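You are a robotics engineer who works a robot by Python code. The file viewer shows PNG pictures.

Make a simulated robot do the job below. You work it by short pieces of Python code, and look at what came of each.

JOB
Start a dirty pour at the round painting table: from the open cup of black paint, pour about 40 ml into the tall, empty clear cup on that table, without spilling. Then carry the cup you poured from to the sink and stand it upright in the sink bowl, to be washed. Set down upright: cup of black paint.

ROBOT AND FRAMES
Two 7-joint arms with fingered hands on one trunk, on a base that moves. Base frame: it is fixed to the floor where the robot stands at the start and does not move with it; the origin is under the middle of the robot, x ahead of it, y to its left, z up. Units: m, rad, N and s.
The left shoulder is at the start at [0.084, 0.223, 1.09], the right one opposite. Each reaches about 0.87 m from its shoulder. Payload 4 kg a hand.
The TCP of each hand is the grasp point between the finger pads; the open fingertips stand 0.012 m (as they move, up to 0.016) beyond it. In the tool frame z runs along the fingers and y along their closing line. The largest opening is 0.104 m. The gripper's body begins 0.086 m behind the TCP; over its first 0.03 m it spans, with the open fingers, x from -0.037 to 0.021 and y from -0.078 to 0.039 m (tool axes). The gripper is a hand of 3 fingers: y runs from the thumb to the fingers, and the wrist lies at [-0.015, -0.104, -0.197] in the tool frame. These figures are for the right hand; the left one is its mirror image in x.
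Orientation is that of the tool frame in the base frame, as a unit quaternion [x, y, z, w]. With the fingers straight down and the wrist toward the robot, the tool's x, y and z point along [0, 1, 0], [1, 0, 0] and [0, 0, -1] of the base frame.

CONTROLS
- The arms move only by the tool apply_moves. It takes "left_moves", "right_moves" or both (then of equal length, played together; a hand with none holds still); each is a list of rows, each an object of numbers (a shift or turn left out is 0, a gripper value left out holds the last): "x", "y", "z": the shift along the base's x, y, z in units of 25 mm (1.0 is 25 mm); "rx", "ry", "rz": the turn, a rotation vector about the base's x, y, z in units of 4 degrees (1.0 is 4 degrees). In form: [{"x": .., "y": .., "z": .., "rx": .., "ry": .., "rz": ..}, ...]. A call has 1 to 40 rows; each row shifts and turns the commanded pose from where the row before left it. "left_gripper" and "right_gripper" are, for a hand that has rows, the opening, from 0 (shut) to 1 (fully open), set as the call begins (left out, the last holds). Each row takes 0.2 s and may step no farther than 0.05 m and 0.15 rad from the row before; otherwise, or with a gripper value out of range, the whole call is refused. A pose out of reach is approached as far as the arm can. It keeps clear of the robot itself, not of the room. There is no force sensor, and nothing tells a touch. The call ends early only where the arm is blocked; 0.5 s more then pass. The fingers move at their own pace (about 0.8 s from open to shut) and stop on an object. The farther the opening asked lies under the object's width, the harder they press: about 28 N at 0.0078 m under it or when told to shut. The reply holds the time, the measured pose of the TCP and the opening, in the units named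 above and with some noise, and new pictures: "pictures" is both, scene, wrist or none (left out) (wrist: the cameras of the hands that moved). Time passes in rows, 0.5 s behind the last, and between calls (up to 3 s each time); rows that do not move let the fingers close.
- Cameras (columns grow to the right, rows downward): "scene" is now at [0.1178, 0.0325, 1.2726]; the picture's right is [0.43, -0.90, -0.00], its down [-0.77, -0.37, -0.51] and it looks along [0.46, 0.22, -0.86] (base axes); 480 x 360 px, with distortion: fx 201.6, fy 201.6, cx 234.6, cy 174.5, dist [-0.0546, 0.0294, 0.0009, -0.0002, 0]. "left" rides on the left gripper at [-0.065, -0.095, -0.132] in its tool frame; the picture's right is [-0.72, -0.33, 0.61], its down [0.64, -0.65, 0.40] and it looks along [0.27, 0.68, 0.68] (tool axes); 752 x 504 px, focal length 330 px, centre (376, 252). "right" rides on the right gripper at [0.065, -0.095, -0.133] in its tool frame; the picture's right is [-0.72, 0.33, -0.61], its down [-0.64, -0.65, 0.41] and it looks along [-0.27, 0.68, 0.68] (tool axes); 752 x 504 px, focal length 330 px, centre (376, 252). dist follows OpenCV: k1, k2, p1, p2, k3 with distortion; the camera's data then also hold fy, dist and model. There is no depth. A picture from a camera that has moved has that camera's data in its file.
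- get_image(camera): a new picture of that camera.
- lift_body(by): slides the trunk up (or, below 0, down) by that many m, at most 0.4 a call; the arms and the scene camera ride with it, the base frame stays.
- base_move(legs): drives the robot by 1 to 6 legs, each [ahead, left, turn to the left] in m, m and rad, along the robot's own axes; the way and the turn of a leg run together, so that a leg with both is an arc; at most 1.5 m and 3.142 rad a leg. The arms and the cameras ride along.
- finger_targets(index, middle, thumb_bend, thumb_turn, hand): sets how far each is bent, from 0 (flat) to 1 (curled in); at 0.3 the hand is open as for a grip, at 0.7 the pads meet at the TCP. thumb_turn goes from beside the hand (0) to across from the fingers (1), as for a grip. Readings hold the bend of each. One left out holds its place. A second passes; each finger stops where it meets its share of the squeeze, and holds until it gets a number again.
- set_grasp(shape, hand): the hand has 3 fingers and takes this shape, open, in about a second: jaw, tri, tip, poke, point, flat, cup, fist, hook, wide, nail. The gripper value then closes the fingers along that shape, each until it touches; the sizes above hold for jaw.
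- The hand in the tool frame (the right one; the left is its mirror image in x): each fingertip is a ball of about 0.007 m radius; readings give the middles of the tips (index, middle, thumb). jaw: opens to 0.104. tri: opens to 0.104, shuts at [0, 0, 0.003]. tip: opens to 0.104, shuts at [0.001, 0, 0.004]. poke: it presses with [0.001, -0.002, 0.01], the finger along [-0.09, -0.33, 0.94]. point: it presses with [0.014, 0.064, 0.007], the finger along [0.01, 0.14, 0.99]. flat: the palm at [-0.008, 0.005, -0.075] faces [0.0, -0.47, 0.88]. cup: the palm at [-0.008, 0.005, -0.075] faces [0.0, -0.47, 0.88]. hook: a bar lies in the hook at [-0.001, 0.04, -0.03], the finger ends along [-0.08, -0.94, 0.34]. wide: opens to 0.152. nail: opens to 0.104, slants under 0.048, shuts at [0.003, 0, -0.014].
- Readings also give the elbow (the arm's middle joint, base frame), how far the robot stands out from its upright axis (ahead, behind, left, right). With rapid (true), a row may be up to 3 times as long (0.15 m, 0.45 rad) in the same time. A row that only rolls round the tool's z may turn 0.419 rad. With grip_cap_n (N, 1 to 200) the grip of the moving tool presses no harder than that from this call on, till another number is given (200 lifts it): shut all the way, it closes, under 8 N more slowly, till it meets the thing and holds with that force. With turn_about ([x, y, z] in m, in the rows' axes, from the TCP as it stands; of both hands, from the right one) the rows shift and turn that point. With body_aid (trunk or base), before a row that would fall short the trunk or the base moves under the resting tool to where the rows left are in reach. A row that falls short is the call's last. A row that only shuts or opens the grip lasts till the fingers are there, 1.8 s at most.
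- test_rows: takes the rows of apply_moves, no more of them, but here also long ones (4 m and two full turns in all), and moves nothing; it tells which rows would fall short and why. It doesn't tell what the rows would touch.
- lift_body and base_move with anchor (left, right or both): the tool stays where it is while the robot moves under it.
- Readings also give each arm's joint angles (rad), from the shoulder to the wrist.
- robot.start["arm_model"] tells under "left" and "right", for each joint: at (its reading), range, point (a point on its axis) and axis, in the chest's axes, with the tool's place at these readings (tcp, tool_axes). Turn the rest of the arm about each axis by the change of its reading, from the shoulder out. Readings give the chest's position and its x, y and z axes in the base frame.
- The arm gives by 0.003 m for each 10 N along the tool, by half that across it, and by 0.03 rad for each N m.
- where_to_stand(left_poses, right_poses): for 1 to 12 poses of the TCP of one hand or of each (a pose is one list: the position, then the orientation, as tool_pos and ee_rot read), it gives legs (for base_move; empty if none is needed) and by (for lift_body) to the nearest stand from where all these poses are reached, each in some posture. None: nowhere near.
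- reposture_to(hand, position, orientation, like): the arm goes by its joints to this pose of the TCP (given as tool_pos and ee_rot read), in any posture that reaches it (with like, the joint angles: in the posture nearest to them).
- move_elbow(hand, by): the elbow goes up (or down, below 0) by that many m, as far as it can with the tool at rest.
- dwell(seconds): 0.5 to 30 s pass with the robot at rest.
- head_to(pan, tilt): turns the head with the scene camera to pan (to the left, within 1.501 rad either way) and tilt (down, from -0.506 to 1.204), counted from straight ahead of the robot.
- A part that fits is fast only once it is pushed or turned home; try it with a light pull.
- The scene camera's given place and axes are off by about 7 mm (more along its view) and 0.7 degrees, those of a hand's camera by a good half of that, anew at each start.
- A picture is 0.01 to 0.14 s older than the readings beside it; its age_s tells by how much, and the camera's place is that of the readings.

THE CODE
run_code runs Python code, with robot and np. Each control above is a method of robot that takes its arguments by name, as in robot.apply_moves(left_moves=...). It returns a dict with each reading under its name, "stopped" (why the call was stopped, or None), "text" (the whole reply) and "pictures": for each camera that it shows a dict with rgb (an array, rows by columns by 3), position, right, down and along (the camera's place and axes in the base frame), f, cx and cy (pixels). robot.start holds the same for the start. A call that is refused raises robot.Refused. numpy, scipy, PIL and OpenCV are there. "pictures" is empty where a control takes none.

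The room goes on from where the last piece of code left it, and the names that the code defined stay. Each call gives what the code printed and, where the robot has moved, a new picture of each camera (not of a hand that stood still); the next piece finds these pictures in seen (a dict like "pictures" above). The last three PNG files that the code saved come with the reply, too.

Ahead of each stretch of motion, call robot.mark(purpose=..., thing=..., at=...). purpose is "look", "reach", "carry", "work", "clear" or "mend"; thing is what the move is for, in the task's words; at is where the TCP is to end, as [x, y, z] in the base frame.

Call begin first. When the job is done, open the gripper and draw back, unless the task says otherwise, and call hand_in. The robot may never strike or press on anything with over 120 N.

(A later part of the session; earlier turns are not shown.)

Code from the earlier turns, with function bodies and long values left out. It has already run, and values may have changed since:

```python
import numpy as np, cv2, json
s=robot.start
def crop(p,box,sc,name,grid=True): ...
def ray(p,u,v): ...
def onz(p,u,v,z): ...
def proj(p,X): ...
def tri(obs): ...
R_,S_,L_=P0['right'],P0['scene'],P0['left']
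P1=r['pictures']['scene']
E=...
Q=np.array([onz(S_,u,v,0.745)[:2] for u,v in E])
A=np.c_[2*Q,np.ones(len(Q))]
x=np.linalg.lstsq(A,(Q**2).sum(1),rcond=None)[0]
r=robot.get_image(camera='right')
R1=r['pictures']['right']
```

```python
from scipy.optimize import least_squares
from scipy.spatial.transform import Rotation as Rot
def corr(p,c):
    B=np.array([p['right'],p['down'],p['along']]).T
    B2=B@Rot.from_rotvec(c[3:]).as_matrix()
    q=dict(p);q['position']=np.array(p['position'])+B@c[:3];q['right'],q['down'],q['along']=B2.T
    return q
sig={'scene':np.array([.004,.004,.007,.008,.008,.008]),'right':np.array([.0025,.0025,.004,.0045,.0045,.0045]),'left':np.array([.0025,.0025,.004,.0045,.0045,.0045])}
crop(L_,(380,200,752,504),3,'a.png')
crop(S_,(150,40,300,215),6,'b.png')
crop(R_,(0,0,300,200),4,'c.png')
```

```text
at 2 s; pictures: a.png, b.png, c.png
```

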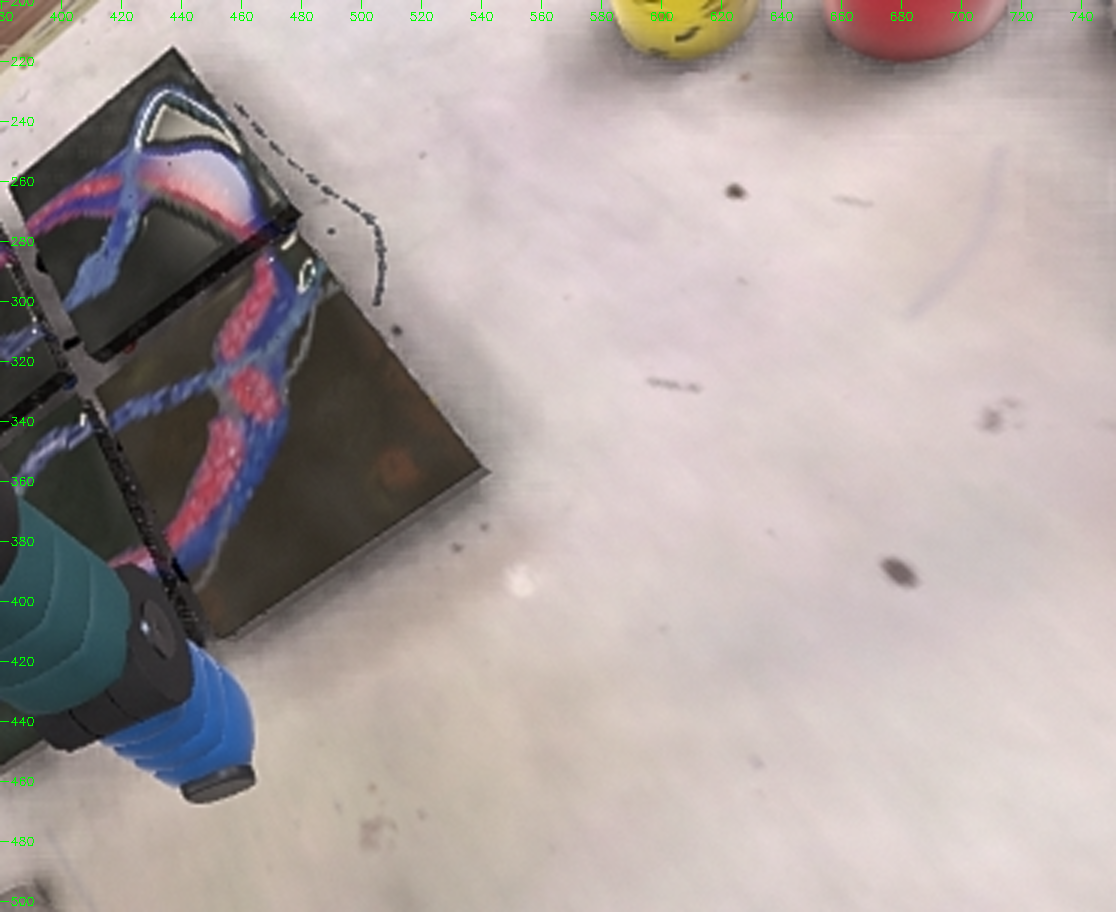

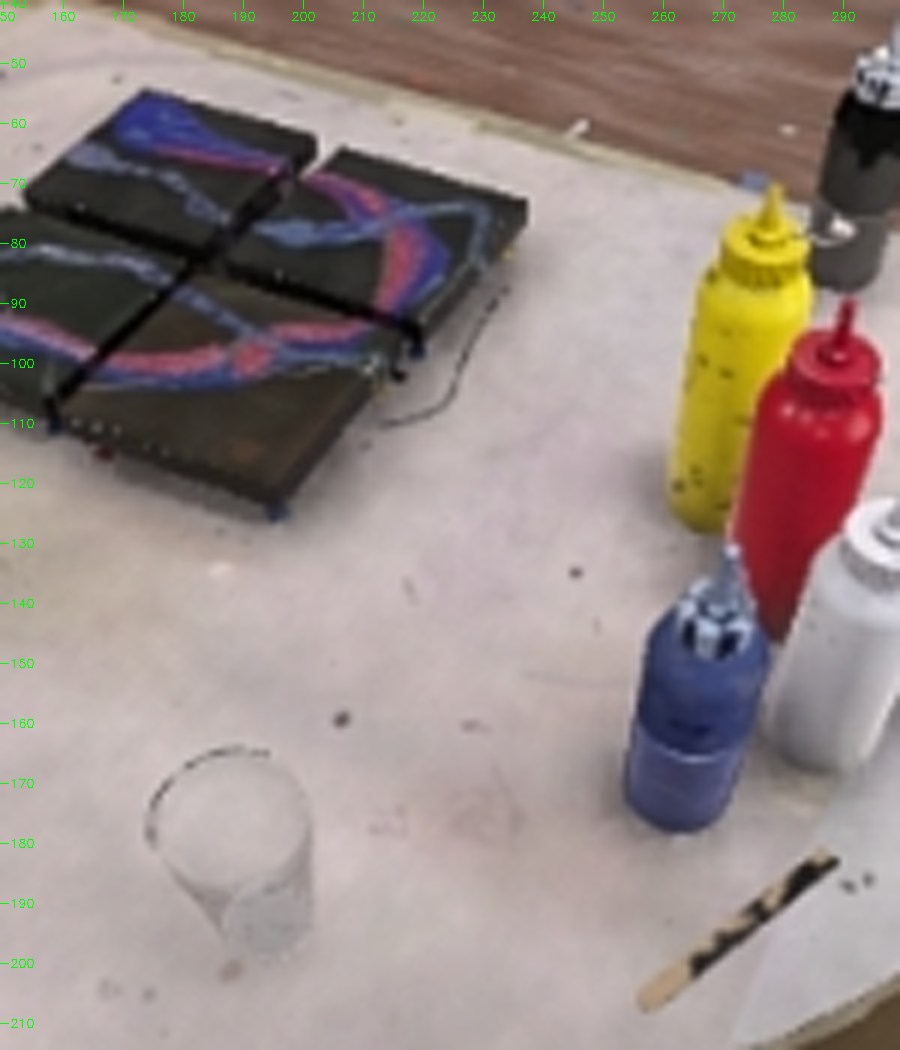

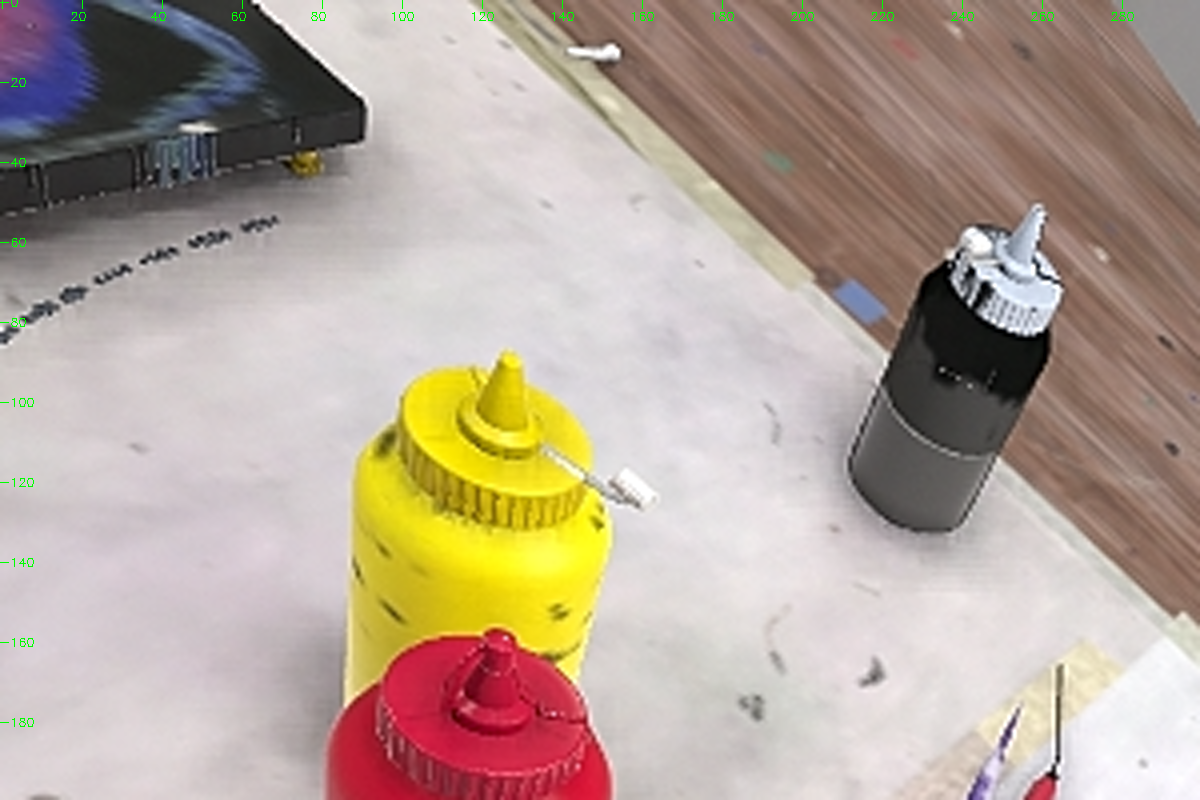

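```python
crop(R_,(0,150,200,504),3,'a.png')
views={'R0':('right',R_),'S0':('scene',S_),'L0':('left',L_),'S1':('scene',P1)}
obs={ # name:(on table?,{view:uv})
'spot1':(1,{'R0':(328.7,201),'S0':(350,98),'L0':(604.5,33)}),
'spot2':(1,{'R0':(269.3,242),'S0':(331.7,124),'L0':(676,77)}),
'ntip':(0,{'R0':(264.3,165.5),'S0':(312.7,94.7),'L0':(558.5,98)}),
'nbase':(0,{'R0':(262.5,193),'S0':(318.5,104.3),'L0':(600,92.7)}),
'redtip':(0,{'R0':(124.3,158.5),'S0':(290.7,89.8),'L0':(688.5,93.5)}),
'yeltip':(0,{'R0':(126.7,88),'S0':(278.5,70.5),'L0':(584.5,111.5)}),
'blktip':(0,{'R0':(259,51),'S0':(300.3,41.8),'L0':(473,69)}),
'whitetip':(0,{'R0':(111,254),'S0':(301.5,120.8)}),
'spot3':(1,{'R0':(169.3,365),'S0':(318,177.3)}),
'spot4':(1,{'L0':(624.5,263.2),'S0':(245.3,134.8)}),
'spot5':(1,{'L0':(679,390.2),'S0':(206.4,159.3)}),
'spot6':(1,{'L0':(553,393),'S0':(186.2,134.3),'S1':(331,318.3)}),
'blue':(1,{'R0':(214.3,74.5),'S0':(275.3,69.7),'L0':(454.5,149.3)}),
'cvc':(0,{'R0':(90.5,24.5),'S0':(237.3,72.7),'L0':(437,215.3),'S1':(426.7,284)}),
}
def BA(views,obs,c0=None):
    names=list(obs);cams=['scene','right','left']
    X0=[tri([(views[v][1],*uv) for v,uv in obs[n][1].items()])[0] for n in names]
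    def res(x):
        C={c:x[6*i:6*i+6] for i,c in enumerate(cams)};zt=x[18];X=x[19:].reshape(-1,3)
        V={k:corr(p,C[c]) for k,(c,p) in views.items()}
        r=[C[c]/sig[c] for c in cams]
        for n,Xi in zip(names,X):
            for v,uv in obs[n][1].items(): r.append((proj(V[v],Xi)[0]-uv)/0.5)
            if obs[n][0]: r.append([(Xi[2]-zt)/0.0005])
        return np.concatenate(r)
    o=least_squares(res,np.r_[np.zeros(18),0.75,np.ravel(X0)],loss='soft_l1',x_scale=0.01)
    x=o.x;cov=np.linalg.inv(o.jac.T@o.jac)
    return {c:x[6*i:6*i+6] for i,c in enumerate(cams)},x[18],dict(zip(names,x[19:].reshape(-1,3))),o,np.sqrt(np.diag(cov))
C,zt,XP,o,sd=BA(views,obs)
np.set_printoptions(precision=4,suppress=True,linewidth=150)
print(C,zt,sd[18],np.abs(o.fun).max(),np.sqrt((o.fun**2).mean()))
for k,v in XP.items():print(k,v)
def pix(box,sc,pts): return [(box[0]+x/sc-0.5,box[1]+y/sc-0.5) for x,y in pts]
rimR=pix((160,255),12,[(550,103),(670,118),(790,168),(880,245),(940,350),(955,450),(945,570),(890,675),(800,750),(680,792),(550,803),(400,778),(280,700),(200,590),(168,470),(172,370),(215,275),(300,185),(420,122)])
lvR=pix((160,255),12,[(185,495),(225,458),(265,432),(320,407),(430,401),(510,417),(560,440),(635,492),(655,520),(690,620),(690,650)])
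footR=pix((160,255),12,[(112,740),(128,805),(180,865),(250,902),(330,918),(420,905)])
rimS=pix((300,122),20,[(480,127),(600,145),(700,200),(790,290),(818,380),(790,455),(720,502),(630,518),(500,492),(390,430),(315,350),(290,260),(320,195),(400,140)])
footS=pix((300,122),20,[(158,690),(175,765),(240,825),(330,855),(400,845),(450,810)])
Rc,Sc=corr(R_,C['right']),corr(S_,C['scene'])
def cres(p,pts,cx,cy,z,r): return [np.hypot(*(onz(p,u,v,z)[:2]-[cx,cy]))-r for u,v in pts]
def f(x):
    cx,cy,H,rt,rb,zl,rl=x
    return np.r_[cres(Rc,rimR,cx,cy,zt+H,rt),np.array(cres(Sc,rimS,cx,cy,zt+H,rt))*.5,cres(Rc,footR,cx,cy,zt,rb),np.array(cres(Sc,footS,cx,cy,zt,rb))*.5,cres(Rc,lvR,cx,cy,zt+zl,rl)]
o=least_squares(f,[.57,-.04,.1,.04,.03,.04,.03]);print(o.x,o.fun.std());cup=o.x
rimC=pix((160,150),14,[(410,210),(480,218),(300,245),(245,300),(212,380),(215,420),(580,340),(585,400),(330,530),(450,520),(540,265)])
footC=pix((160,150),14,[(378,620),(400,565),(470,515),(560,530),(592,590),(570,660),(490,702),(420,690)])
def f(x):
    cx,cy,H,rt,rb=x
    return np.r_[cres(Sc,rimC,cx,cy,zt+H,rt),cres(Sc,footC,cx,cy,zt+.002,rb)]
o=least_squares(f,[.33,.27,.1,.04,.03]);print(o.x,o.fun.std());clr=o.x
```

```text
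{'scene': array([ 0.0041, -0.0044,  0.0036,  0.0073,  0.0035, -0.0033]), 'right': array([-0.0008,  0.0011,  0.002 , -0.003 ,  0.0006, -0.005 ]), 'left': array([-0.0008,  0.0006, -0.0022,  0.0004,  0.0013,  0.0006])} 0.7518680014552148 0.006768126055168904 1.5258057912724894 0.3610289279067322
spot1 [ 0.9426 -0.0956  0.7519]
spot2 [ 0.7592 -0.0569  0.7518]
ntip [0.8914 0.0467 0.7538]
nbase [0.8309 0.0111 0.7579]
redtip [0.5936 0.0956 0.9497]
yeltip [0.6561 0.1512 0.9534]
blktip [0.9097 0.1519 0.9245]
whitetip [0.5246 0.0421 0.9253]
spot3 [ 0.5123 -0.0643  0.7519]
spot4 [0.5706 0.2029 0.7519]
spot5 [0.4222 0.2716 0.7519]
spot6 [0.4835 0.3875 0.7519]
blue [0.9901 0.2414 0.752 ]
cvc [0.8362 0.3596 0.7894]
[ 0.5793 -0.0392  0.0993  0.037   0.0249  0.0278  0.0291] 0.0004201511283424057
[0.3042 0.243  0.0964 0.0328 0.0217] 0.0005877313427683594
at 2 s; pictures: a.png
```

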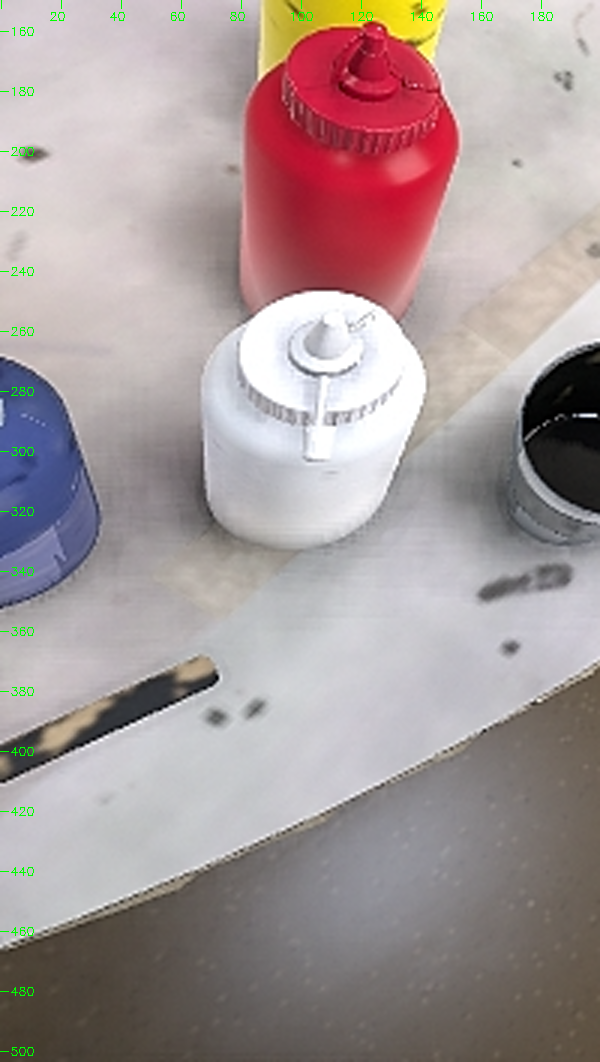

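```python
def held(tilt,H,rt,rb,n=400):
    # ml retained at tilt (deg)
    t=np.radians(tilt);h=(np.arange(n)+.5)/n*H;r=rb+(rt-rb)*h/H
    # height of point (x toward lip,h): h cos t - x sin t <= H cos t - rt sin t
    x0=rt-(H-h)/np.tan(t);c=np.clip(x0/r,-1,1)
    return (r*r*(np.arccos(c)-c*np.sqrt(1-c*c))).sum()*H/n*1e6
def vol(h,H,rt,rb):
    r=rb+(rt-rb)*h/H;return np.pi*h/3*(rb*rb+rb*r+r*r)*1e6
print([ (t,round(held(t,.097,.036,.0245),1)) for t in range(50,86,2)])
print([(h,round(vol(h,.097,.036,.0245),1)) for h in (.02,.025,.03,.035,.04)])
print([(h,round(vol(h,.094,.032,.021),1)) for h in (.015,.02,.025,.03)])
AM=s['arm_model']
def fk(hand,q,chest=None,full=False):
    m=AM[hand];Rr=np.eye(3);t=np.zeros(3);P=[]
    for i in range(7):
        p=np.array(m['point'][i]);a=np.array(m['axis'][i]);a=a/np.linalg.norm(a)
        P.append(Rr@p+t)
        Ri=Rot.from_rotvec(a*(q[i]-m['at'][i])).as_matrix()
        t=t+Rr@(p-Ri@p);Rr=Rr@Ri
    c=np.array([0.0032,0.0015,1.0848]) if chest is None else np.array(chest)
    pos=Rr@np.array(m['tcp'])+t+c;Rt=Rr@np.array(m['tool_axes']).T
    return (pos,Rt,np.array(P)+c) if full else (pos,Rt)
def ik(hand,pos,Rt,q0,chest=None,w=0.01):
    rg=np.array(AM[hand]['range']);q0=np.clip(q0,rg[:,0]+.02,rg[:,1]-.02)
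    def f(q):
        p,Rq=fk(hand,q,chest);return np.r_[(p-pos)*10,Rot.from_matrix(Rq@Rt.T).as_rotvec()*2,w*(q-q0)]
    o=least_squares(f,q0,bounds=(rg[:,0]+.01,rg[:,1]-.01));return o.x,np.linalg.norm(o.fun[:6])
def Rg(psi,th):
    p,t=np.radians([psi,th]);y=np.array([np.sin(p),-np.cos(p),0]);z=np.array([np.cos(p)*np.cos(t),np.sin(p)*np.cos(t),-np.sin(t)])
    return np.array([np.cross(y,z),y,z]).T
def hd(a): a=np.radians(a);return np.array([np.cos(a),np.sin(a),0])
Z=np.array([0,0,1.])
HS=[((0.006,.04,.005),.009),((-.011,.04,.005),.009),((.01,.05,-.03),.012),((-.014,.05,-.03),.012),((0,.03,-.075),.025),((0,-.04,.005),.009),((0,-.046,-.015),.011),((0,-.05,-.04),.014),((0,-.045,-.07),.022),((-.008,-.048,-.1),.032),((-.008,.01,-.1),.03),((-.015,-.07,-.153),.048),((-.015,-.104,-.197),.06),((.065,-.095,-.133),.03)]
HSp=np.array([h[0] for h in HS]);HSr=np.array([h[1] for h in HS])
def dcyl(P,c,r,top):
    d=np.hypot(P[:,0]-c[0],P[:,1]-c[1])-r;v=P[:,2]-top
    return np.where((d>0)&(v>0),np.hypot(d,v),np.maximum(d,v))
print('blue',onz(Sc,262.5,170,zt))
qR=np.array(s['right_joint angles'])
qg,e=ik('right',np.array([.579,-.039,zt+.06]),Rg(80,40),qR);print(qg,e,fk('right',qg,full=True)[2][[3,5]])
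def pourpose(psi,th,al,tilt,lip,hg=.04,rt=.037):
    D=hd(psi+al);Rt=Rot.from_rotvec(np.cross(Z,D)*np.radians(tilt)).as_matrix()
    return lip-Rt@(D*rt+Z*hg),Rt@Rg(psi,th)
for psi in (40,60,80):
  for al in (30,50,70,90):
    q=qg.copy();out=[]
    lip=np.array([.304,.243,zt+.096+.02])-hd(psi+al)*.008
    for tl in (0,40,60,78):
        p,Rt=pourpose(psi,40,al,tl,lip+Z*(0.05 if tl<50 else 0));q,e=ik('right',p,Rt,q)
    P=p+HSp@Rt.T;J=fk('right',q,full=True)[2]
    dc=dcyl(P,(.304,.243),.033,zt+.096)-HSr;db=dcyl(P,(.44,.08),.03,zt+.17)-HSr
    print(psi,al,'q',q.round(2),round(e,3),'elb',J[3].round(2),'wr',J[5].round(2),'clr',dc.min().round(3),dc.argmin(),'blue',db.min().round(3),'tab',(P[:,2]-HSr-zt).min().round(3))
```

```text
[(50, np.float64(139.1)), (52, np.float64(130.6)), (54, np.float64(121.6)), (56, np.float64(112.0)), (58, np.float64(101.7)), (60, np.float64(90.9)), (62, np.float64(80.1)), (64, np.float64(69.5)), (66, np.float64(59.3)), (68, np.float64(49.5)), (70, np.float64(40.3)), (72, np.float64(31.6)), (74, np.float64(23.7)), (76, np.float64(16.5)), (78, np.float64(10.2)), (80, np.float64(5.0)), (82, np.float64(1.2)), (84, np.float64(0.0))]
[(0.02, 41.5), (0.025, 53.1), (0.03, 65.2), (0.035, 77.8), (0.04, 91.0)]
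[(0.015, 22.6), (0.02, 30.9), (0.025, 39.7), (0.03, 48.9)]
blue [0.4625 0.0968 0.7519]
[ 0.4707  0.7522 -0.6704  1.9684 -2.598   0.7893 -1.626 ] 0.00016603977402022269 [[ 0.2357 -0.4161  0.8825]
 [ 0.4482 -0.1792  0.9271]]
40 30 q [ 2.4  -0.39 -1.6   1.36 -1.29  2.   -0.73] 0.29 elb [0.24 0.05 1.21] wr [0.16 0.31 1.03] clr 0.029 5 blue 0.115 tab 0.111
40 50 q [ 2.48 -0.39 -1.63  1.6  -1.55  2.   -0.61] 0.45 elb [0.22 0.06 1.22] wr [0.13 0.26 1.  ] clr 0.018 5 blue 0.105 tab 0.102
40 70 q [ 2.52 -0.39 -1.71  1.79 -1.81  2.   -0.4 ] 0.64 elb [0.22 0.06 1.23] wr [0.12 0.2  0.96] clr 0.006 6 blue 0.101 tab 0.066
40 90 q [ 2.53 -0.39 -1.83  1.9  -2.05  2.   -0.14] 0.889 elb [0.22 0.06 1.23] wr [0.14 0.16 0.94] clr -0.009 7 blue 0.099 tab 0.006
60 30 q [ 2.33 -0.39 -1.58  1.51 -1.61  2.   -0.84] 0.043 elb [0.25 0.05 1.2 ] wr [0.13 0.28 1.01] clr 0.029 5 blue 0.099 tab 0.111
60 50 q [ 2.4  -0.39 -1.68  1.75 -1.88  2.   -0.64] 0.183 elb [0.24 0.05 1.21] wr [0.11 0.21 0.96] clr 0.018 5 blue 0.097 tab 0.102
60 70 q [ 2.44 -0.39 -1.82  1.91 -2.17  2.   -0.38] 0.399 elb [0.24 0.05 1.22] wr [0.13 0.16 0.93] clr 0.006 6 blue 0.1 tab 0.066
60 90 q [ 2.41 -0.39 -1.98  1.95 -2.46  2.   -0.11] 0.683 elb [0.25 0.05 1.21] wr [0.17 0.12 0.91] clr -0.009 7 blue 0.105 tab 0.006
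80 30 q [ 2.17 -0.29 -1.59  1.76 -2.    2.   -0.96] 0.0 elb [0.29 0.02 1.19] wr [0.13 0.22 1.  ] clr 0.029 5 blue 0.096 tab 0.111
80 50 q [ 2.28 -0.34 -1.77  1.92 -2.28  2.   -0.68] 0.0 elb [0.27 0.04 1.2 ] wr [0.12 0.16 0.94] clr 0.018 5 blue 0.102 tab 0.102
80 70 q [ 2.36 -0.39 -1.98  1.99 -2.56  2.   -0.34] 0.175 elb [0.26 0.05 1.2 ] wr [0.16 0.11 0.9 ] clr 0.006 6 blue 0.112 tab 0.066
80 90 q [ 2.3  -0.39 -2.15  1.94 -2.85  2.   -0.07] 0.479 elb [0.27 0.04 1.19] wr [0.21 0.09 0.88] clr -0.009 7 blue 0.109 tab 0.006
at 2 s; pictures: none, as the robot has not moved
```

```python
print('wheels',onz(Sc,216,260,0.08),onz(Sc,283,293,0.08),'chair',onz(Sc,432,265,.45),onz(Sc,365,282,.03),onz(Sc,333,331,.03))
rg=np.array(AM['right']['range'])
for sh in ((0,0),(-.15,.15),(-.25,.3)):
 ch=np.array([0.0032+sh[0],0.0015+sh[1],1.0848])
 for psi in (30,55,80,105):
  for al in (-90,-60,45,65):
    q=qg.copy();mm=9;ee=0
    lip=np.array([.304,.243,zt+.096+.02])-hd(psi+al)*.008
    for tl in (0,25,50,65,78):
        p,Rt=pourpose(psi,40,al,tl,lip+Z*(0.05 if tl<50 else 0));q,e=ik('right',p,Rt,q,ch);ee=max(ee,e);mm=min(mm,np.min(np.minimum(q-rg[:,0],rg[:,1]-q)))
    if ee>.01: continue
    P=p+HSp@Rt.T;J=fk('right',q,ch,full=True)[2]
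    dc=dcyl(P,(.304,.243),.033,zt+.096)-HSr;db=dcyl(P,(.4625,.097),.03,zt+.17)-HSr
    print(sh,psi,al,'q',q.round(2),'marg',round(mm,2),'elb',J[3].round(2),'wr',J[5].round(2),'clr',dc.min().round(3),'blue',db.min().round(3),'tab',(P[:,2]-HSr-zt).min().round(3))
```

```text
wheels [0.2362 0.1934 0.08  ] [ 0.2445 -0.1947  0.08  ] chair [ 0.5428 -0.6115  0.45  ] [ 0.4955 -0.6011  0.03  ] [ 0.2001 -0.484   0.03  ]
(0, 0) 55 -90 q [ 1.15  0.18 -1.31  2.16 -2.41  1.13  0.43] marg 0.01 elb [ 0.38 -0.19  0.96] wr [0.24 0.09 1.02] clr -0.007 blue 0.13 tab 0.085
(0, 0) 55 -60 q [ 1.25  0.05 -1.08  1.82 -1.66  1.55 -0.14] marg 0.01 elb [ 0.38 -0.15  0.99] wr [0.32 0.15 1.09] clr 0.009 blue 0.125 tab 0.098
(0, 0) 80 -90 q [ 0.93  0.2  -1.09  2.06 -1.97  1.19 -0.39] marg 0.01 elb [ 0.35 -0.22  0.91] wr [0.31 0.08 1.02] clr -0.007 blue 0.097 tab 0.085
(0, 0) 80 -60 q [ 1.18 -0.02 -0.98  1.68 -1.62  1.8  -0.65] marg 0.01 elb [ 0.37 -0.13  0.97] wr [0.35 0.17 1.09] clr 0.009 blue 0.096 tab 0.098
(0, 0) 80 45 q [ 2.25 -0.32 -1.72  1.89 -2.21  2.   -0.77] marg 0.01 elb [0.28 0.03 1.2 ] wr [0.12 0.18 0.96] clr 0.021 blue 0.1 tab 0.104
(0, 0) 105 45 q [ 2.14 -0.13 -1.86  2.12 -2.75  1.81 -0.89] marg 0.01 elb [ 0.33 -0.02  1.21] wr [0.17 0.11 0.96] clr 0.021 blue 0.117 tab 0.104
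(-0.15, 0.15) 30 -90 q [ 1.15  0.66 -1.27  2.27 -2.44  1.05  0.64] marg 0.01 elb [ 0.23 -0.19  1.01] wr [0.18 0.13 1.02] clr -0.007 blue 0.159 tab 0.085
(-0.15, 0.15) 30 -60 q [ 1.24  0.59 -1.08  1.95 -1.54  1.38 -0.07] marg 0.01 elb [ 0.24 -0.16  1.04] wr [0.28 0.16 1.09] clr 0.009 blue 0.143 tab 0.098
(-0.15, 0.15) 30 45 q [ 2.19 -0.17 -1.99  1.65 -1.59  2.   -0.6 ] marg 0.01 elb [0.17 0.14 1.21] wr [0.14 0.34 0.96] clr 0.021 blue 0.124 tab 0.104
(-0.15, 0.15) 30 65 q [ 2.27 -0.33 -2.16  1.76 -1.74  2.   -0.3 ] marg 0.01 elb [0.13 0.18 1.19] wr [0.11 0.29 0.89] clr 0.009 blue 0.118 tab 0.082
(-0.15, 0.15) 55 -90 q [ 0.85  0.66 -0.94  2.17 -1.94  1.07 -0.28] marg 0.01 elb [ 0.18 -0.21  0.94] wr [0.24 0.09 1.02] clr -0.007 blue 0.13 tab 0.085
(-0.15, 0.15) 55 -60 q [ 1.11  0.47 -0.89  1.81 -1.53  1.7  -0.58] marg 0.01 elb [ 0.23 -0.14  0.99] wr [0.32 0.15 1.09] clr 0.009 blue 0.125 tab 0.098
(-0.15, 0.15) 55 45 q [ 2.09  0.01 -1.98  1.99 -2.11  2.   -0.65] marg 0.01 elb [0.2  0.09 1.21] wr [0.11 0.26 0.96] clr 0.021 blue 0.105 tab 0.104
(-0.15, 0.15) 55 65 q [ 2.21 -0.2  -2.26  2.03 -2.26  2.   -0.21] marg 0.01 elb [0.17 0.14 1.2 ] wr [0.11 0.2  0.89] clr 0.009 blue 0.102 tab 0.082
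(-0.15, 0.15) 105 -90 q [ 0.91  0.47 -0.75  1.64 -1.36  1.64 -1.4 ] marg 0.19 elb [ 0.2  -0.16  0.93] wr [0.38 0.1  1.02] clr -0.007 blue 0.052 tab 0.085
(-0.15, 0.15) 105 -60 q [ 1.26  0.36 -0.97  1.46 -1.49  1.99 -1.56] marg 0.02 elb [ 0.25 -0.09  1.02] wr [0.38 0.2  1.09] clr 0.009 blue 0.082 tab 0.098
(-0.25, 0.3) 30 -90 q [ 0.68  0.9  -0.71  2.14 -2.    1.04 -0.16] marg 0.01 elb [ 0.03 -0.14  0.95] wr [0.18 0.13 1.02] clr -0.007 blue 0.159 tab 0.085
(-0.25, 0.3) 30 -60 q [ 0.95  0.75 -0.69  1.78 -1.55  1.69 -0.53] marg 0.01 elb [ 0.09 -0.08  0.98] wr [0.28 0.16 1.09] clr 0.009 blue 0.143 tab 0.098
(-0.25, 0.3) 30 45 q [ 1.96  0.31 -2.12  1.9  -2.05  2.   -0.68] marg 0.01 elb [0.14 0.14 1.21] wr [0.14 0.34 0.96] clr 0.021 blue 0.124 tab 0.104
(-0.25, 0.3) 30 65 q [ 2.02  0.11 -2.42  1.97 -2.22  2.   -0.27] marg 0.01 elb [0.13 0.2  1.2 ] wr [0.11 0.29 0.89] clr 0.009 blue 0.118 tab 0.082
(-0.25, 0.3) 80 -90 q [ 0.73  0.69 -0.48  1.63 -1.4   1.63 -1.35] marg 0.21 elb [ 0.05 -0.09  0.93] wr [0.31 0.08 1.02] clr -0.007 blue 0.097 tab 0.085
(-0.25, 0.3) 80 -60 q [ 1.12  0.66 -0.8   1.43 -1.51  2.   -1.51] marg 0.01 elb [ 0.12 -0.04  1.01] wr [0.35 0.17 1.09] clr 0.009 blue 0.096 tab 0.098
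(-0.25, 0.3) 105 -90 q [ 0.99  0.69 -0.74  1.29 -1.21  1.83 -1.82] marg 0.18 elb [ 0.1  -0.06  0.98] wr [0.38 0.1  1.02] clr -0.007 blue 0.052 tab 0.085
(-0.25, 0.3) 105 -60 q [ 1.3   0.64 -1.04  1.25 -1.49  2.   -2.02] marg 0.01 elb [ 0.14 -0.02  1.06] wr [0.38 0.2  1.09] clr 0.009 blue 0.082 tab 0.098
(-0.25, 0.3) 105 45 q [ 0.3   0.62 -0.42  2.12 -2.85  0.62 -2.99] marg 0.01 elb [-0.06 -0.09  0.84] wr [0.17 0.11 0.96] clr 0.021 blue 0.117 tab 0.104
(-0.25, 0.3) 105 65 q [ 0.39  0.82 -0.63  1.88 -2.5  -0.1  -2.99] marg 0.01 elb [-0.04 -0.14  0.89] wr [0.21 0.07 0.89] clr 0.009 blue 0.123 tab 0.082
at 2 s; pictures: none, as the robot has not moved
```

```python
def pose(r,h='right'): return np.array(r[h+'_tool_pos']),Rot.from_quat(r[h+'_ee_rot']).as_matrix()
def rows_from(p0,R0,poses):
    out=[]
    for p,Rm in poses:
        d=(p-p0)/0.025;w=np.degrees(Rot.from_matrix(Rm@R0.T).as_rotvec())/4
        out.append(dict(zip(('x','y','z','rx','ry','rz'),map(float,np.r_[d,w]))));p0,R0=p,Rm
    return out
p0,R0=pose(s)
G=np.array([.579,-.039,zt+.06]);Rgr=Rg(80,40)
for psi0,psi,al in ((100,80,-60),(100,90,-60),(100,100,-70),(100,80,-45),(80,70,-60)):
    D=hd(psi+al);lip=np.array([.304,.243,zt+.096+.02])-D*.005
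    W=[(G-Rgr[:,2]*.1,Rgr),(G,Rgr),(G+Z*.1,Rgr),(np.array([.4,.0,zt+.25]),Rg(psi0,40))]
    W+=[pourpose(psi0,40,al,0,lip+Z*.11),pourpose((psi0+psi)/2,40,al,25,lip+Z*.07),pourpose(psi,40,al,50,lip+Z*.02),pourpose(psi,40,al,65,lip),pourpose(psi,40,al,80,lip)]
    t=robot.test_rows(right_moves=rows_from(p0,R0,W));print(psi0,psi,al,t['text'])
    q=qR.copy()
    for p,Rm in W:
        q,e=ik('right',p,Rm,q);print('   ',p.round(3),q.round(2),round(e,3),fk('right',q,full=True)[2][3].round(2))
print(t.keys())
```

```text
100 80 -60 right hand would fall short: row 4, 5, 6, 7 (row 4: joint 4 at its end (1 is at the shoulder); short by 0.016 m and 0.035 rad; another posture of the arm reaches the last pose; with body_aid the robot looks for a place from which the rows are in reach)
right fingertips at the last pose, as now bent (base frame): [[0.274, 0.206, 0.847], [0.264, 0.193, 0.849], [0.235, 0.25, 0.948]]
    [ 0.566 -0.114  0.876] [ 0.41  0.98 -0.48  2.1  -2.31  0.81 -1.73] 0.0 [ 0.21 -0.47  0.93]
    [ 0.579 -0.039  0.812] [ 0.44  0.71 -0.62  1.97 -2.59  0.82 -1.69] 0.0 [ 0.23 -0.41  0.87]
    [ 0.579 -0.039  0.912] [ 0.59  0.77 -0.53  2.09 -2.45  1.03 -1.62] 0.0 [ 0.27 -0.42  0.91]
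    [0.4   0.    1.002] [ 0.46 -0.06 -0.03  2.5  -2.42  1.98 -2.2 ] 0.044 [ 0.24 -0.19  0.81]
    [0.271 0.218 0.938] [ 1.17  0.23 -1.29  2.41 -2.85  1.53 -0.82] 0.001 [ 0.39 -0.21  0.97]
    [0.256 0.216 0.917] [ 1.15  0.05 -1.13  2.25 -2.44  1.81 -0.72] 0.0 [ 0.37 -0.15  0.96]
    [0.248 0.223 0.891] [ 1.05 -0.07 -1.02  2.01 -2.16  1.92 -0.62] 0.0 [ 0.35 -0.13  0.93]
    [0.251 0.224 0.884] [ 1.01 -0.1  -0.93  1.84 -1.98  1.95 -0.67] 0.0 [ 0.34 -0.12  0.92]
    [0.256 0.226 0.897] [ 1.03 -0.15 -0.85  1.64 -1.78  2.   -0.69] 0.0 [ 0.34 -0.11  0.93]
100 90 -60 right hand would fall short: row 4, 5, 6, 7 (row 4: joint 4 at its end (1 is at the shoulder); short by 0.016 m and 0.035 rad; another posture of the arm reaches the last pose; with body_aid the robot looks for a place from which the rows are in reach)
right fingertips at the last pose, as now bent (base frame): [[0.281, 0.202, 0.847], [0.273, 0.187, 0.849], [0.234, 0.238, 0.948]]
    [ 0.566 -0.114  0.876] [ 0.41  0.98 -0.48  2.1  -2.31  0.81 -1.73] 0.0 [ 0.21 -0.47  0.93]
    [ 0.579 -0.039  0.812] [ 0.44  0.71 -0.62  1.97 -2.59  0.82 -1.69] 0.0 [ 0.23 -0.41  0.87]
    [ 0.579 -0.039  0.912] [ 0.59  0.77 -0.53  2.09 -2.45  1.03 -1.62] 0.0 [ 0.27 -0.42  0.91]
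    [0.4   0.    1.002] [ 0.46 -0.06 -0.03  2.5  -2.42  1.98 -2.2 ] 0.044 [ 0.24 -0.19  0.81]
    [0.271 0.217 0.938] [ 1.17  0.23 -1.29  2.41 -2.85  1.53 -0.82] 0.001 [ 0.39 -0.21  0.97]
    [0.258 0.212 0.917] [ 1.16  0.11 -1.12  2.26 -2.39  1.73 -0.8 ] 0.0 [ 0.38 -0.17  0.97]
    [0.253 0.213 0.891] [ 1.1   0.01 -1.02  2.   -2.06  1.83 -0.79] 0.0 [ 0.36 -0.14  0.95]
    [0.255 0.215 0.884] [ 1.09 -0.05 -0.96  1.8  -1.87  1.9  -0.84] 0.0 [ 0.36 -0.13  0.94]
    [0.26  0.218 0.897] [ 1.12 -0.12 -0.88  1.56 -1.69  1.99 -0.87] 0.0 [ 0.35 -0.11  0.95]
100 100 -70 right hand would fall short: row 4, 5, 6, 7 (row 4: joint 4 at its end (1 is at the shoulder); short by 0.016 m and 0.035 rad; another posture of the arm reaches the last pose; with body_aid the robot looks for a place from which the rows are in reach)
right fingertips at the last pose, as now bent (base frame): [[0.276, 0.21, 0.844], [0.269, 0.195, 0.844], [0.238, 0.23, 0.953]]
    [ 0.566 -0.114  0.876] [ 0.41  0.98 -0.48  2.1  -2.31  0.81 -1.73] 0.0 [ 0.21 -0.47  0.93]
    [ 0.579 -0.039  0.812] [ 0.44  0.71 -0.62  1.97 -2.59  0.82 -1.69] 0.0 [ 0.23 -0.41  0.87]
    [ 0.579 -0.039  0.912] [ 0.59  0.77 -0.53  2.09 -2.45  1.03 -1.62] 0.0 [ 0.27 -0.42  0.91]
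    [0.4   0.    1.002] [ 0.46 -0.06 -0.03  2.5  -2.42  1.98 -2.2 ] 0.044 [ 0.24 -0.19  0.81]
    [0.268 0.222 0.938] [ 1.19  0.21 -1.3   2.4  -2.85  1.54 -0.8 ] 0.001 [ 0.39 -0.2   0.98]
    [0.256 0.215 0.917] [ 1.14  0.17 -1.12  2.26 -2.36  1.59 -0.85] 0.0 [ 0.38 -0.19  0.97]
    [0.253 0.213 0.891] [ 1.08  0.1  -1.02  2.01 -1.99  1.65 -0.93] 0.0 [ 0.37 -0.17  0.95]
    [0.255 0.215 0.884] [ 1.07  0.04 -0.98  1.82 -1.79  1.72 -0.97] 0.0 [ 0.36 -0.16  0.94]
    [0.26  0.218 0.897] [ 1.1  -0.03 -0.91  1.6  -1.59  1.83 -0.98] 0.0 [ 0.36 -0.13  0.95]
100 80 -45 right hand would fall short: row 4, 5, 6, 7 (row 4: joint 4 at its end (1 is at the shoulder); short by 0.016 m and 0.035 rad; another posture of the arm reaches the last pose; with body_aid the robot looks for a place from which the rows are in reach)
right fingertips at the last pose, as now bent (base frame): [[0.291, 0.189, 0.855], [0.283, 0.174, 0.859], [0.23, 0.243, 0.939]]
    [ 0.566 -0.114  0.876] [ 0.41  0.98 -0.48  2.1  -2.31  0.81 -1.73] 0.0 [ 0.21 -0.47  0.93]
    [ 0.579 -0.039  0.812] [ 0.44  0.71 -0.62  1.97 -2.59  0.82 -1.69] 0.0 [ 0.23 -0.41  0.87]
    [ 0.579 -0.039  0.912] [ 0.59  0.77 -0.53  2.09 -2.45  1.03 -1.62] 0.0 [ 0.27 -0.42  0.91]
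    [0.4   0.    1.002] [ 0.46 -0.06 -0.03  2.5  -2.42  1.98 -2.2 ] 0.044 [ 0.24 -0.19  0.81]
    [0.279 0.21  0.938] [ 1.12  0.26 -1.27  2.42 -2.85  1.52 -0.87] 0.001 [ 0.38 -0.22  0.96]
    [0.264 0.204 0.917] [ 1.17  0.04 -1.11  2.24 -2.43  1.9  -0.8 ] 0.0 [ 0.37 -0.15  0.97]
    [0.255 0.209 0.891] [ 1.22 -0.07 -1.05  1.94 -2.05  2.   -0.66] 0.0 [ 0.37 -0.11  0.98]
    [0.257 0.21  0.884] [ 1.26 -0.1  -1.02  1.72 -1.83  2.   -0.72] 0.0 [ 0.37 -0.1   0.99]
    [0.262 0.214 0.897] [ 1.38 -0.13 -1.02  1.46 -1.55  2.   -0.8 ] 0.0 [ 0.37 -0.08  1.02]
80 70 -60 right hand would fall short: row 4, 5, 6, 7 (row 4: joint 4 at its end (1 is at the shoulder); short by 0.07 m and 0.0 rad; another posture of the arm reaches the last pose; with body_aid the robot looks for a place from which the rows are in reach)
right fingertips at the last pose, as now bent (base frame): [[0.268, 0.212, 0.847], [0.256, 0.2, 0.849], [0.237, 0.262, 0.948]]
    [ 0.566 -0.114  0.876] [ 0.41  0.98 -0.48  2.1  -2.31  0.81 -1.73] 0.0 [ 0.21 -0.47  0.93]
    [ 0.579 -0.039  0.812] [ 0.44  0.71 -0.62  1.97 -2.59  0.82 -1.69] 0.0 [ 0.23 -0.41  0.87]
    [ 0.579 -0.039  0.912] [ 0.59  0.77 -0.53  2.09 -2.45  1.03 -1.62] 0.0 [ 0.27 -0.42  0.91]
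    [0.4   0.    1.002] [ 0.56  0.07 -0.22  2.5  -2.65  2.   -1.84] 0.386 [ 0.27 -0.22  0.83]
    [0.264 0.229 0.938] [ 1.37 -0.02 -1.39  2.3  -2.85  1.95 -0.41] 0.0 [ 0.38 -0.11  1.01]
    [0.25  0.229 0.917] [ 1.2  -0.09 -1.18  2.19 -2.51  1.99 -0.43] 0.0 [ 0.36 -0.11  0.97]
    [0.245 0.233 0.891] [ 1.03 -0.13 -1.04  2.01 -2.24  1.98 -0.44] 0.0 [ 0.34 -0.11  0.92]
    [0.248 0.233 0.884] [ 0.96 -0.15 -0.93  1.87 -2.08  1.98 -0.5 ] 0.0 [ 0.33 -0.11  0.91]
    [0.254 0.234 0.897] [ 0.96 -0.17 -0.83  1.7  -1.87  2.   -0.52] 0.0 [ 0.33 -0.11  0.91]
dict_keys(['stopped', 'text', 'right hand would fall short', 'right fingertips at the last pose, as now bent (base frame)', 'pictures'])
at 2 s; pictures: scene
```

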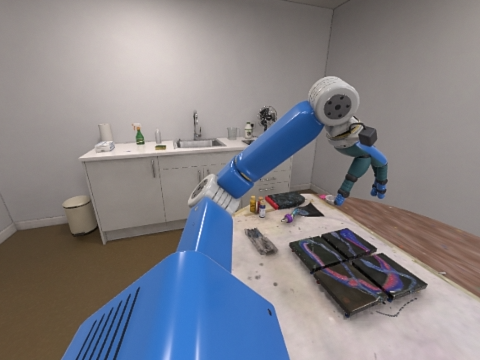

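```python
TH=45;HG=.043
def ikm(hand,pos,Rt,q0,chest):
    rg=np.array(AM[hand]['range']);q0=np.clip(q0,rg[:,0]+.02,rg[:,1]-.02)
    def f(q):
        p,Rq=fk(hand,q,chest);m=np.minimum(q-rg[:,0],rg[:,1]-q)
        return np.r_[(p-pos)*10,Rot.from_matrix(Rq@Rt.T).as_rotvec()*2,.01*(q-q0),.05*np.maximum(0,.35-m)]
    o=least_squares(f,q0,bounds=(rg[:,0]+.01,rg[:,1]-.01),xtol=1e-5,ftol=1e-5);return o.x,np.linalg.norm(o.fun[:6])
G=np.array([.579,-.039,zt+.1-HG]);Rgr=Rg(82,TH)
qg,e=ikm('right',G,Rgr,qg,None);print(qg)
for al in (-35,-45,-55,-65):
    lip=np.array([.304,.243,zt+.096+.02])-hd(90+al)*.004
    p,Rt=pourpose(90,TH,al,76,lip,HG);P=p+HSp@Rt.T;print(al,(dcyl(P,(.304,.243),.033,zt+.096)-HSr)[:6])
res=[]
for sh in ((-.25,.22,0),(-.25,.22,.15),(-.25,.35,.15),(-.25,.22,.25),(-.25,.4,.25)):
 ch=np.array([0.0032,0.0015,1.0848])+sh
 for psi in (60,75,90,105):
  for al in (-45,-55):
    q=qg.copy();mm=[];ee=0
    lip=np.array([.304,.243,zt+.096+.02])-hd(psi+al)*.004
    for tl in (0,25,50,65,78):
        p,Rt=pourpose(psi,TH,al,tl,lip+Z*max(0,.11-tl*.002),HG);q,e=ikm('right',p,Rt,q,ch);ee=max(ee,e);mm.append(np.min(np.minimum(q-rg[:,0],rg[:,1]-q)))
    J=fk('right',q,ch,full=True)[2]
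    print(sh,psi,al,round(ee,2),'q',q.round(2),'marg',np.round(mm,2),'elb',J[3].round(2),'wr',J[5].round(2))
```

```text
[ 0.513   0.7508 -0.6827  1.9604 -2.5601  0.8642 -1.6964]
-35 [0.0188 0.0353 0.0296 0.0482 0.0618 0.066 ]
-45 [0.0133 0.0298 0.0205 0.0393 0.0536 0.0705]
-55 [0.0087 0.0248 0.0115 0.0301 0.0448 0.0744]
-65 [0.0055 0.0205 0.0031 0.0208 0.0355 0.0774]
(-0.25, 0.22, 0) 60 -45 0.0 q [ 1.65  0.54 -1.52  1.27 -1.12  1.7  -1.33] marg [0.15 0.36 0.33 0.32 0.3 ] elb [ 0.16 -0.04  1.15] wr [0.35 0.22 1.1 ]
(-0.25, 0.22, 0) 60 -55 0.0 q [ 1.44  0.6  -1.26  1.35 -1.2   1.69 -1.21] marg [0.16 0.36 0.35 0.33 0.32] elb [ 0.15 -0.07  1.09] wr [0.35 0.18 1.09]
(-0.25, 0.22, 0) 75 -45 0.0 q [ 1.71  0.5  -1.61  1.22 -1.13  1.71 -1.62] marg [0.21 0.37 0.32 0.31 0.29] elb [ 0.16 -0.02  1.16] wr [0.35 0.23 1.1 ]
(-0.25, 0.22, 0) 75 -55 0.0 q [ 1.56  0.57 -1.42  1.25 -1.13  1.71 -1.53] marg [0.2  0.4  0.33 0.32 0.3 ] elb [ 0.16 -0.05  1.12] wr [0.36 0.2  1.09]
(-0.25, 0.22, 0) 90 -45 0.0 q [ 1.74  0.46 -1.66  1.18 -1.17  1.71 -1.89] marg [0.32 0.48 0.32 0.31 0.29] elb [ 0.16 -0.    1.17] wr [0.35 0.24 1.1 ]
(-0.25, 0.22, 0) 90 -55 0.0 q [ 1.65  0.51 -1.56  1.15 -1.09  1.72 -1.85] marg [0.3  0.48 0.33 0.31 0.29] elb [ 0.16 -0.02  1.14] wr [0.37 0.21 1.09]
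(-0.25, 0.22, 0) 105 -45 0.0 q [ 1.76  0.43 -1.67  1.16 -1.25  1.71 -2.14] marg [0.49 0.61 0.34 0.31 0.3 ] elb [0.16 0.01 1.17] wr [0.35 0.26 1.1 ]
(-0.25, 0.22, 0) 105 -55 0.0 q [ 1.72  0.44 -1.67  1.07 -1.09  1.73 -2.15] marg [0.47 0.62 0.34 0.31 0.28] elb [0.16 0.   1.15] wr [0.38 0.23 1.09]
(-0.25, 0.22, 0.15) 60 -45 0.02 q [ 1.54  0.39 -1.81  1.13 -1.09  1.41 -1.46] marg [0.01 0.28 0.57 0.7  0.59] elb [ 0.16 -0.    1.24] wr [0.35 0.22 1.1 ]
(-0.25, 0.22, 0.15) 60 -55 0.01 q [ 1.46  0.49 -1.73  1.21 -1.04  1.3  -1.42] marg [0.01 0.3  0.61 0.76 0.7 ] elb [ 0.16 -0.04  1.23] wr [0.35 0.18 1.09]
(-0.25, 0.22, 0.15) 75 -45 0.11 q [ 1.32  0.35 -1.39  1.07 -1.56  1.7  -1.65] marg [0.01 0.31 0.34 0.31 0.3 ] elb [ 0.15 -0.01  1.17] wr [0.35 0.23 1.1 ]
(-0.25, 0.22, 0.15) 75 -55 0.13 q [ 1.19  0.39 -1.21  1.09 -1.56  1.7  -1.62] marg [0.01 0.33 0.36 0.32 0.31] elb [ 0.14 -0.03  1.14] wr [0.36 0.2  1.09]
(-0.25, 0.22, 0.15) 90 -45 0.0 q [ 1.35  0.31 -1.43  1.03 -1.61  1.71 -1.91] marg [0.31 0.5  0.38 0.32 0.3 ] elb [0.15 0.   1.18] wr [0.35 0.24 1.1 ]
(-0.25, 0.22, 0.15) 90 -55 0.0 q [ 1.27  0.34 -1.32  0.98 -1.54  1.71 -1.91] marg [0.29 0.54 0.4  0.32 0.3 ] elb [ 0.15 -0.01  1.16] wr [0.37 0.21 1.09]
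(-0.25, 0.22, 0.15) 105 -45 0.0 q [ 1.36  0.28 -1.45  1.   -1.7   1.7  -2.16] marg [0.65 0.72 0.53 0.34 0.31] elb [0.15 0.02 1.18] wr [0.35 0.26 1.1 ]
(-0.25, 0.22, 0.15) 105 -55 0.0 q [ 1.33  0.28 -1.41  0.88 -1.55  1.71 -2.19] marg [0.63 0.73 0.55 0.35 0.3 ] elb [0.15 0.02 1.17] wr [0.38 0.23 1.09]
(-0.25, 0.35, 0.15) 60 -45 0.17 q [ 1.17  0.71 -1.29  1.36 -1.56  1.7  -1.49] marg [0.01 0.26 0.33 0.31 0.31] elb [0.12 0.   1.17] wr [0.35 0.22 1.1 ]
(-0.25, 0.35, 0.15) 60 -55 0.19 q [ 1.    0.73 -1.07  1.37 -1.57  1.7  -1.47] marg [0.01 0.28 0.34 0.32 0.31] elb [ 0.1  -0.02  1.13] wr [0.35 0.18 1.09]
(-0.25, 0.35, 0.15) 75 -45 0.0 q [ 1.21  0.68 -1.36  1.32 -1.61  1.7  -1.75] marg [0.25 0.43 0.33 0.31 0.3 ] elb [0.13 0.01 1.18] wr [0.35 0.23 1.1 ]
(-0.25, 0.35, 0.15) 75 -55 0.0 q [ 1.1   0.7  -1.2   1.29 -1.55  1.7  -1.74] marg [0.23 0.45 0.34 0.31 0.3 ] elb [ 0.12 -0.    1.15] wr [0.36 0.2  1.09]
(-0.25, 0.35, 0.15) 90 -45 0.0 q [ 1.25  0.65 -1.4   1.3  -1.67  1.7  -1.99] marg [0.48 0.55 0.58 0.35 0.31] elb [0.14 0.02 1.19] wr [0.35 0.24 1.1 ]
(-0.25, 0.35, 0.15) 90 -55 0.0 q [ 1.19  0.66 -1.33  1.22 -1.54  1.7  -2.01] marg [0.46 0.56 0.61 0.37 0.31] elb [0.13 0.01 1.17] wr [0.37 0.21 1.09]
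(-0.25, 0.35, 0.15) 105 -45 0.0 q [ 1.25  0.63 -1.39  1.3  -1.78  1.7  -2.22] marg [0.24 0.55 0.48 0.33 0.31] elb [0.14 0.03 1.18] wr [0.35 0.26 1.1 ]
(-0.25, 0.35, 0.15) 105 -55 0.0 q [ 1.24  0.62 -1.38  1.16 -1.59  1.7  -2.26] marg [0.26 0.57 0.48 0.33 0.3 ] elb [0.14 0.03 1.18] wr [0.38 0.23 1.09]
(-0.25, 0.22, 0.25) 60 -45 0.1 q [ 1.33  0.23 -1.77  0.86 -1.24  1.38 -1.55] marg [0.01 0.29 0.57 0.72 0.63] elb [0.15 0.02 1.26] wr [0.35 0.22 1.1 ]
(-0.25, 0.22, 0.25) 60 -55 0.07 q [ 1.26  0.33 -1.69  0.94 -1.17  1.27 -1.53] marg [0.01 0.23 0.6  0.78 0.73] elb [ 0.15 -0.01  1.25] wr [0.35 0.18 1.09]
(-0.25, 0.22, 0.25) 75 -45 0.1 q [ 1.06  0.14 -1.12  0.78 -2.    1.71 -1.83] marg [0.01 0.11 0.35 0.33 0.3 ] elb [0.12 0.03 1.19] wr [0.35 0.23 1.1 ]
(-0.25, 0.22, 0.25) 75 -55 0.12 q [ 0.97  0.16 -0.93  0.79 -2.    1.71 -1.83] marg [0.01 0.12 0.38 0.34 0.3 ] elb [0.11 0.01 1.17] wr [0.36 0.2  1.09]
(-0.25, 0.22, 0.25) 90 -45 0.0 q [ 1.08  0.1  -1.12  0.72 -2.11  1.71 -2.1 ] marg [0.27 0.34 0.45 0.35 0.3 ] elb [0.12 0.05 1.19] wr [0.35 0.24 1.1 ]
(-0.25, 0.22, 0.25) 90 -55 0.0 q [ 1.05  0.09 -0.97  0.63 -2.05  1.71 -2.13] marg [0.25 0.38 0.52 0.35 0.3 ] elb [0.11 0.04 1.19] wr [0.37 0.21 1.09]
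(-0.25, 0.22, 0.25) 105 -45 0.0 q [ 1.13  0.08 -1.23  0.68 -2.08  1.65 -2.32] marg [0.51 0.7  0.71 0.5  0.36] elb [0.12 0.06 1.2 ] wr [0.35 0.26 1.1 ]
(-0.25, 0.22, 0.25) 105 -55 0.0 q [ 1.17  0.01 -1.22  0.42 -1.88  1.63 -2.42] marg [0.59 0.8  0.75 0.53 0.38] elb [0.12 0.08 1.21] wr [0.38 0.23 1.09]
(-0.25, 0.4, 0.25) 60 -45 0.0 q [ 0.88  0.61 -1.05  1.17 -1.91  1.71 -1.7 ] marg [0.02 0.15 0.37 0.32 0.3 ] elb [0.09 0.05 1.18] wr [0.35 0.22 1.1 ]
(-0.25, 0.4, 0.25) 60 -55 0.0 q [ 0.76  0.6  -0.85  1.15 -1.89  1.71 -1.72] marg [0.01 0.17 0.41 0.32 0.3 ] elb [0.06 0.04 1.16] wr [0.35 0.18 1.09]
(-0.25, 0.4, 0.25) 75 -45 0.0 q [ 0.92  0.59 -1.1   1.14 -1.97  1.71 -1.95] marg [0.32 0.43 0.54 0.34 0.3 ] elb [0.09 0.06 1.19] wr [0.35 0.23 1.1 ]
(-0.25, 0.4, 0.25) 75 -55 0.0 q [ 0.85  0.59 -0.97  1.07 -1.88  1.7  -1.98] marg [0.31 0.48 0.58 0.36 0.3 ] elb [0.08 0.06 1.18] wr [0.36 0.2  1.09]
(-0.25, 0.4, 0.25) 90 -45 0.0 q [ 0.96  0.58 -1.17  1.12 -2.01  1.68 -2.17] marg [0.42 0.76 0.71 0.47 0.33] elb [0.1  0.07 1.2 ] wr [0.35 0.24 1.1 ]
(-0.25, 0.4, 0.25) 90 -55 0.0 q [ 1.11  0.61 -1.48  1.   -1.55  1.5  -2.19] marg [0.46 0.77 0.92 0.74 0.51] elb [0.12 0.07 1.24] wr [0.37 0.21 1.09]
(-0.25, 0.4, 0.25) 105 -45 0.17 q [ 0.96  0.56 -1.17  1.13 -2.12  1.66 -2.4 ] marg [0.01 0.31 0.54 0.52 0.35] elb [0.1  0.07 1.2 ] wr [0.35 0.26 1.1 ]
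(-0.25, 0.4, 0.25) 105 -55 0.15 q [ 0.99  0.52 -1.17  0.94 -1.92  1.67 -2.46] marg [0.01 0.31 0.51 0.5  0.34] elb [0.11 0.09 1.2 ] wr [0.38 0.23 1.09]
at 2 s; pictures: none, as the robot has not moved
```

```python
robot.mark(purpose="look",thing="floor on the way to the sink",at=list(s['right_tool_pos']))
r=robot.head_to(pan=1.49,tilt=0.8)
P2=r['pictures']['scene']
im=P2['rgb'].copy()
for x in np.arange(-1.2,.01,.3):
    for y in np.arange(0,1.81,.3):
        u,v=proj(P2,[x,y,0])[0]
        if 0<u<480 and 0<v<360: cv2.circle(im,(int(u),int(v)),2,(255,0,0) if abs(x+.6)<.01 else (0,255,0),-1)
crop(im,(0,0,480,360),2,'a.png')
```

```text
at 3 s; pictures: scene, a.png
```

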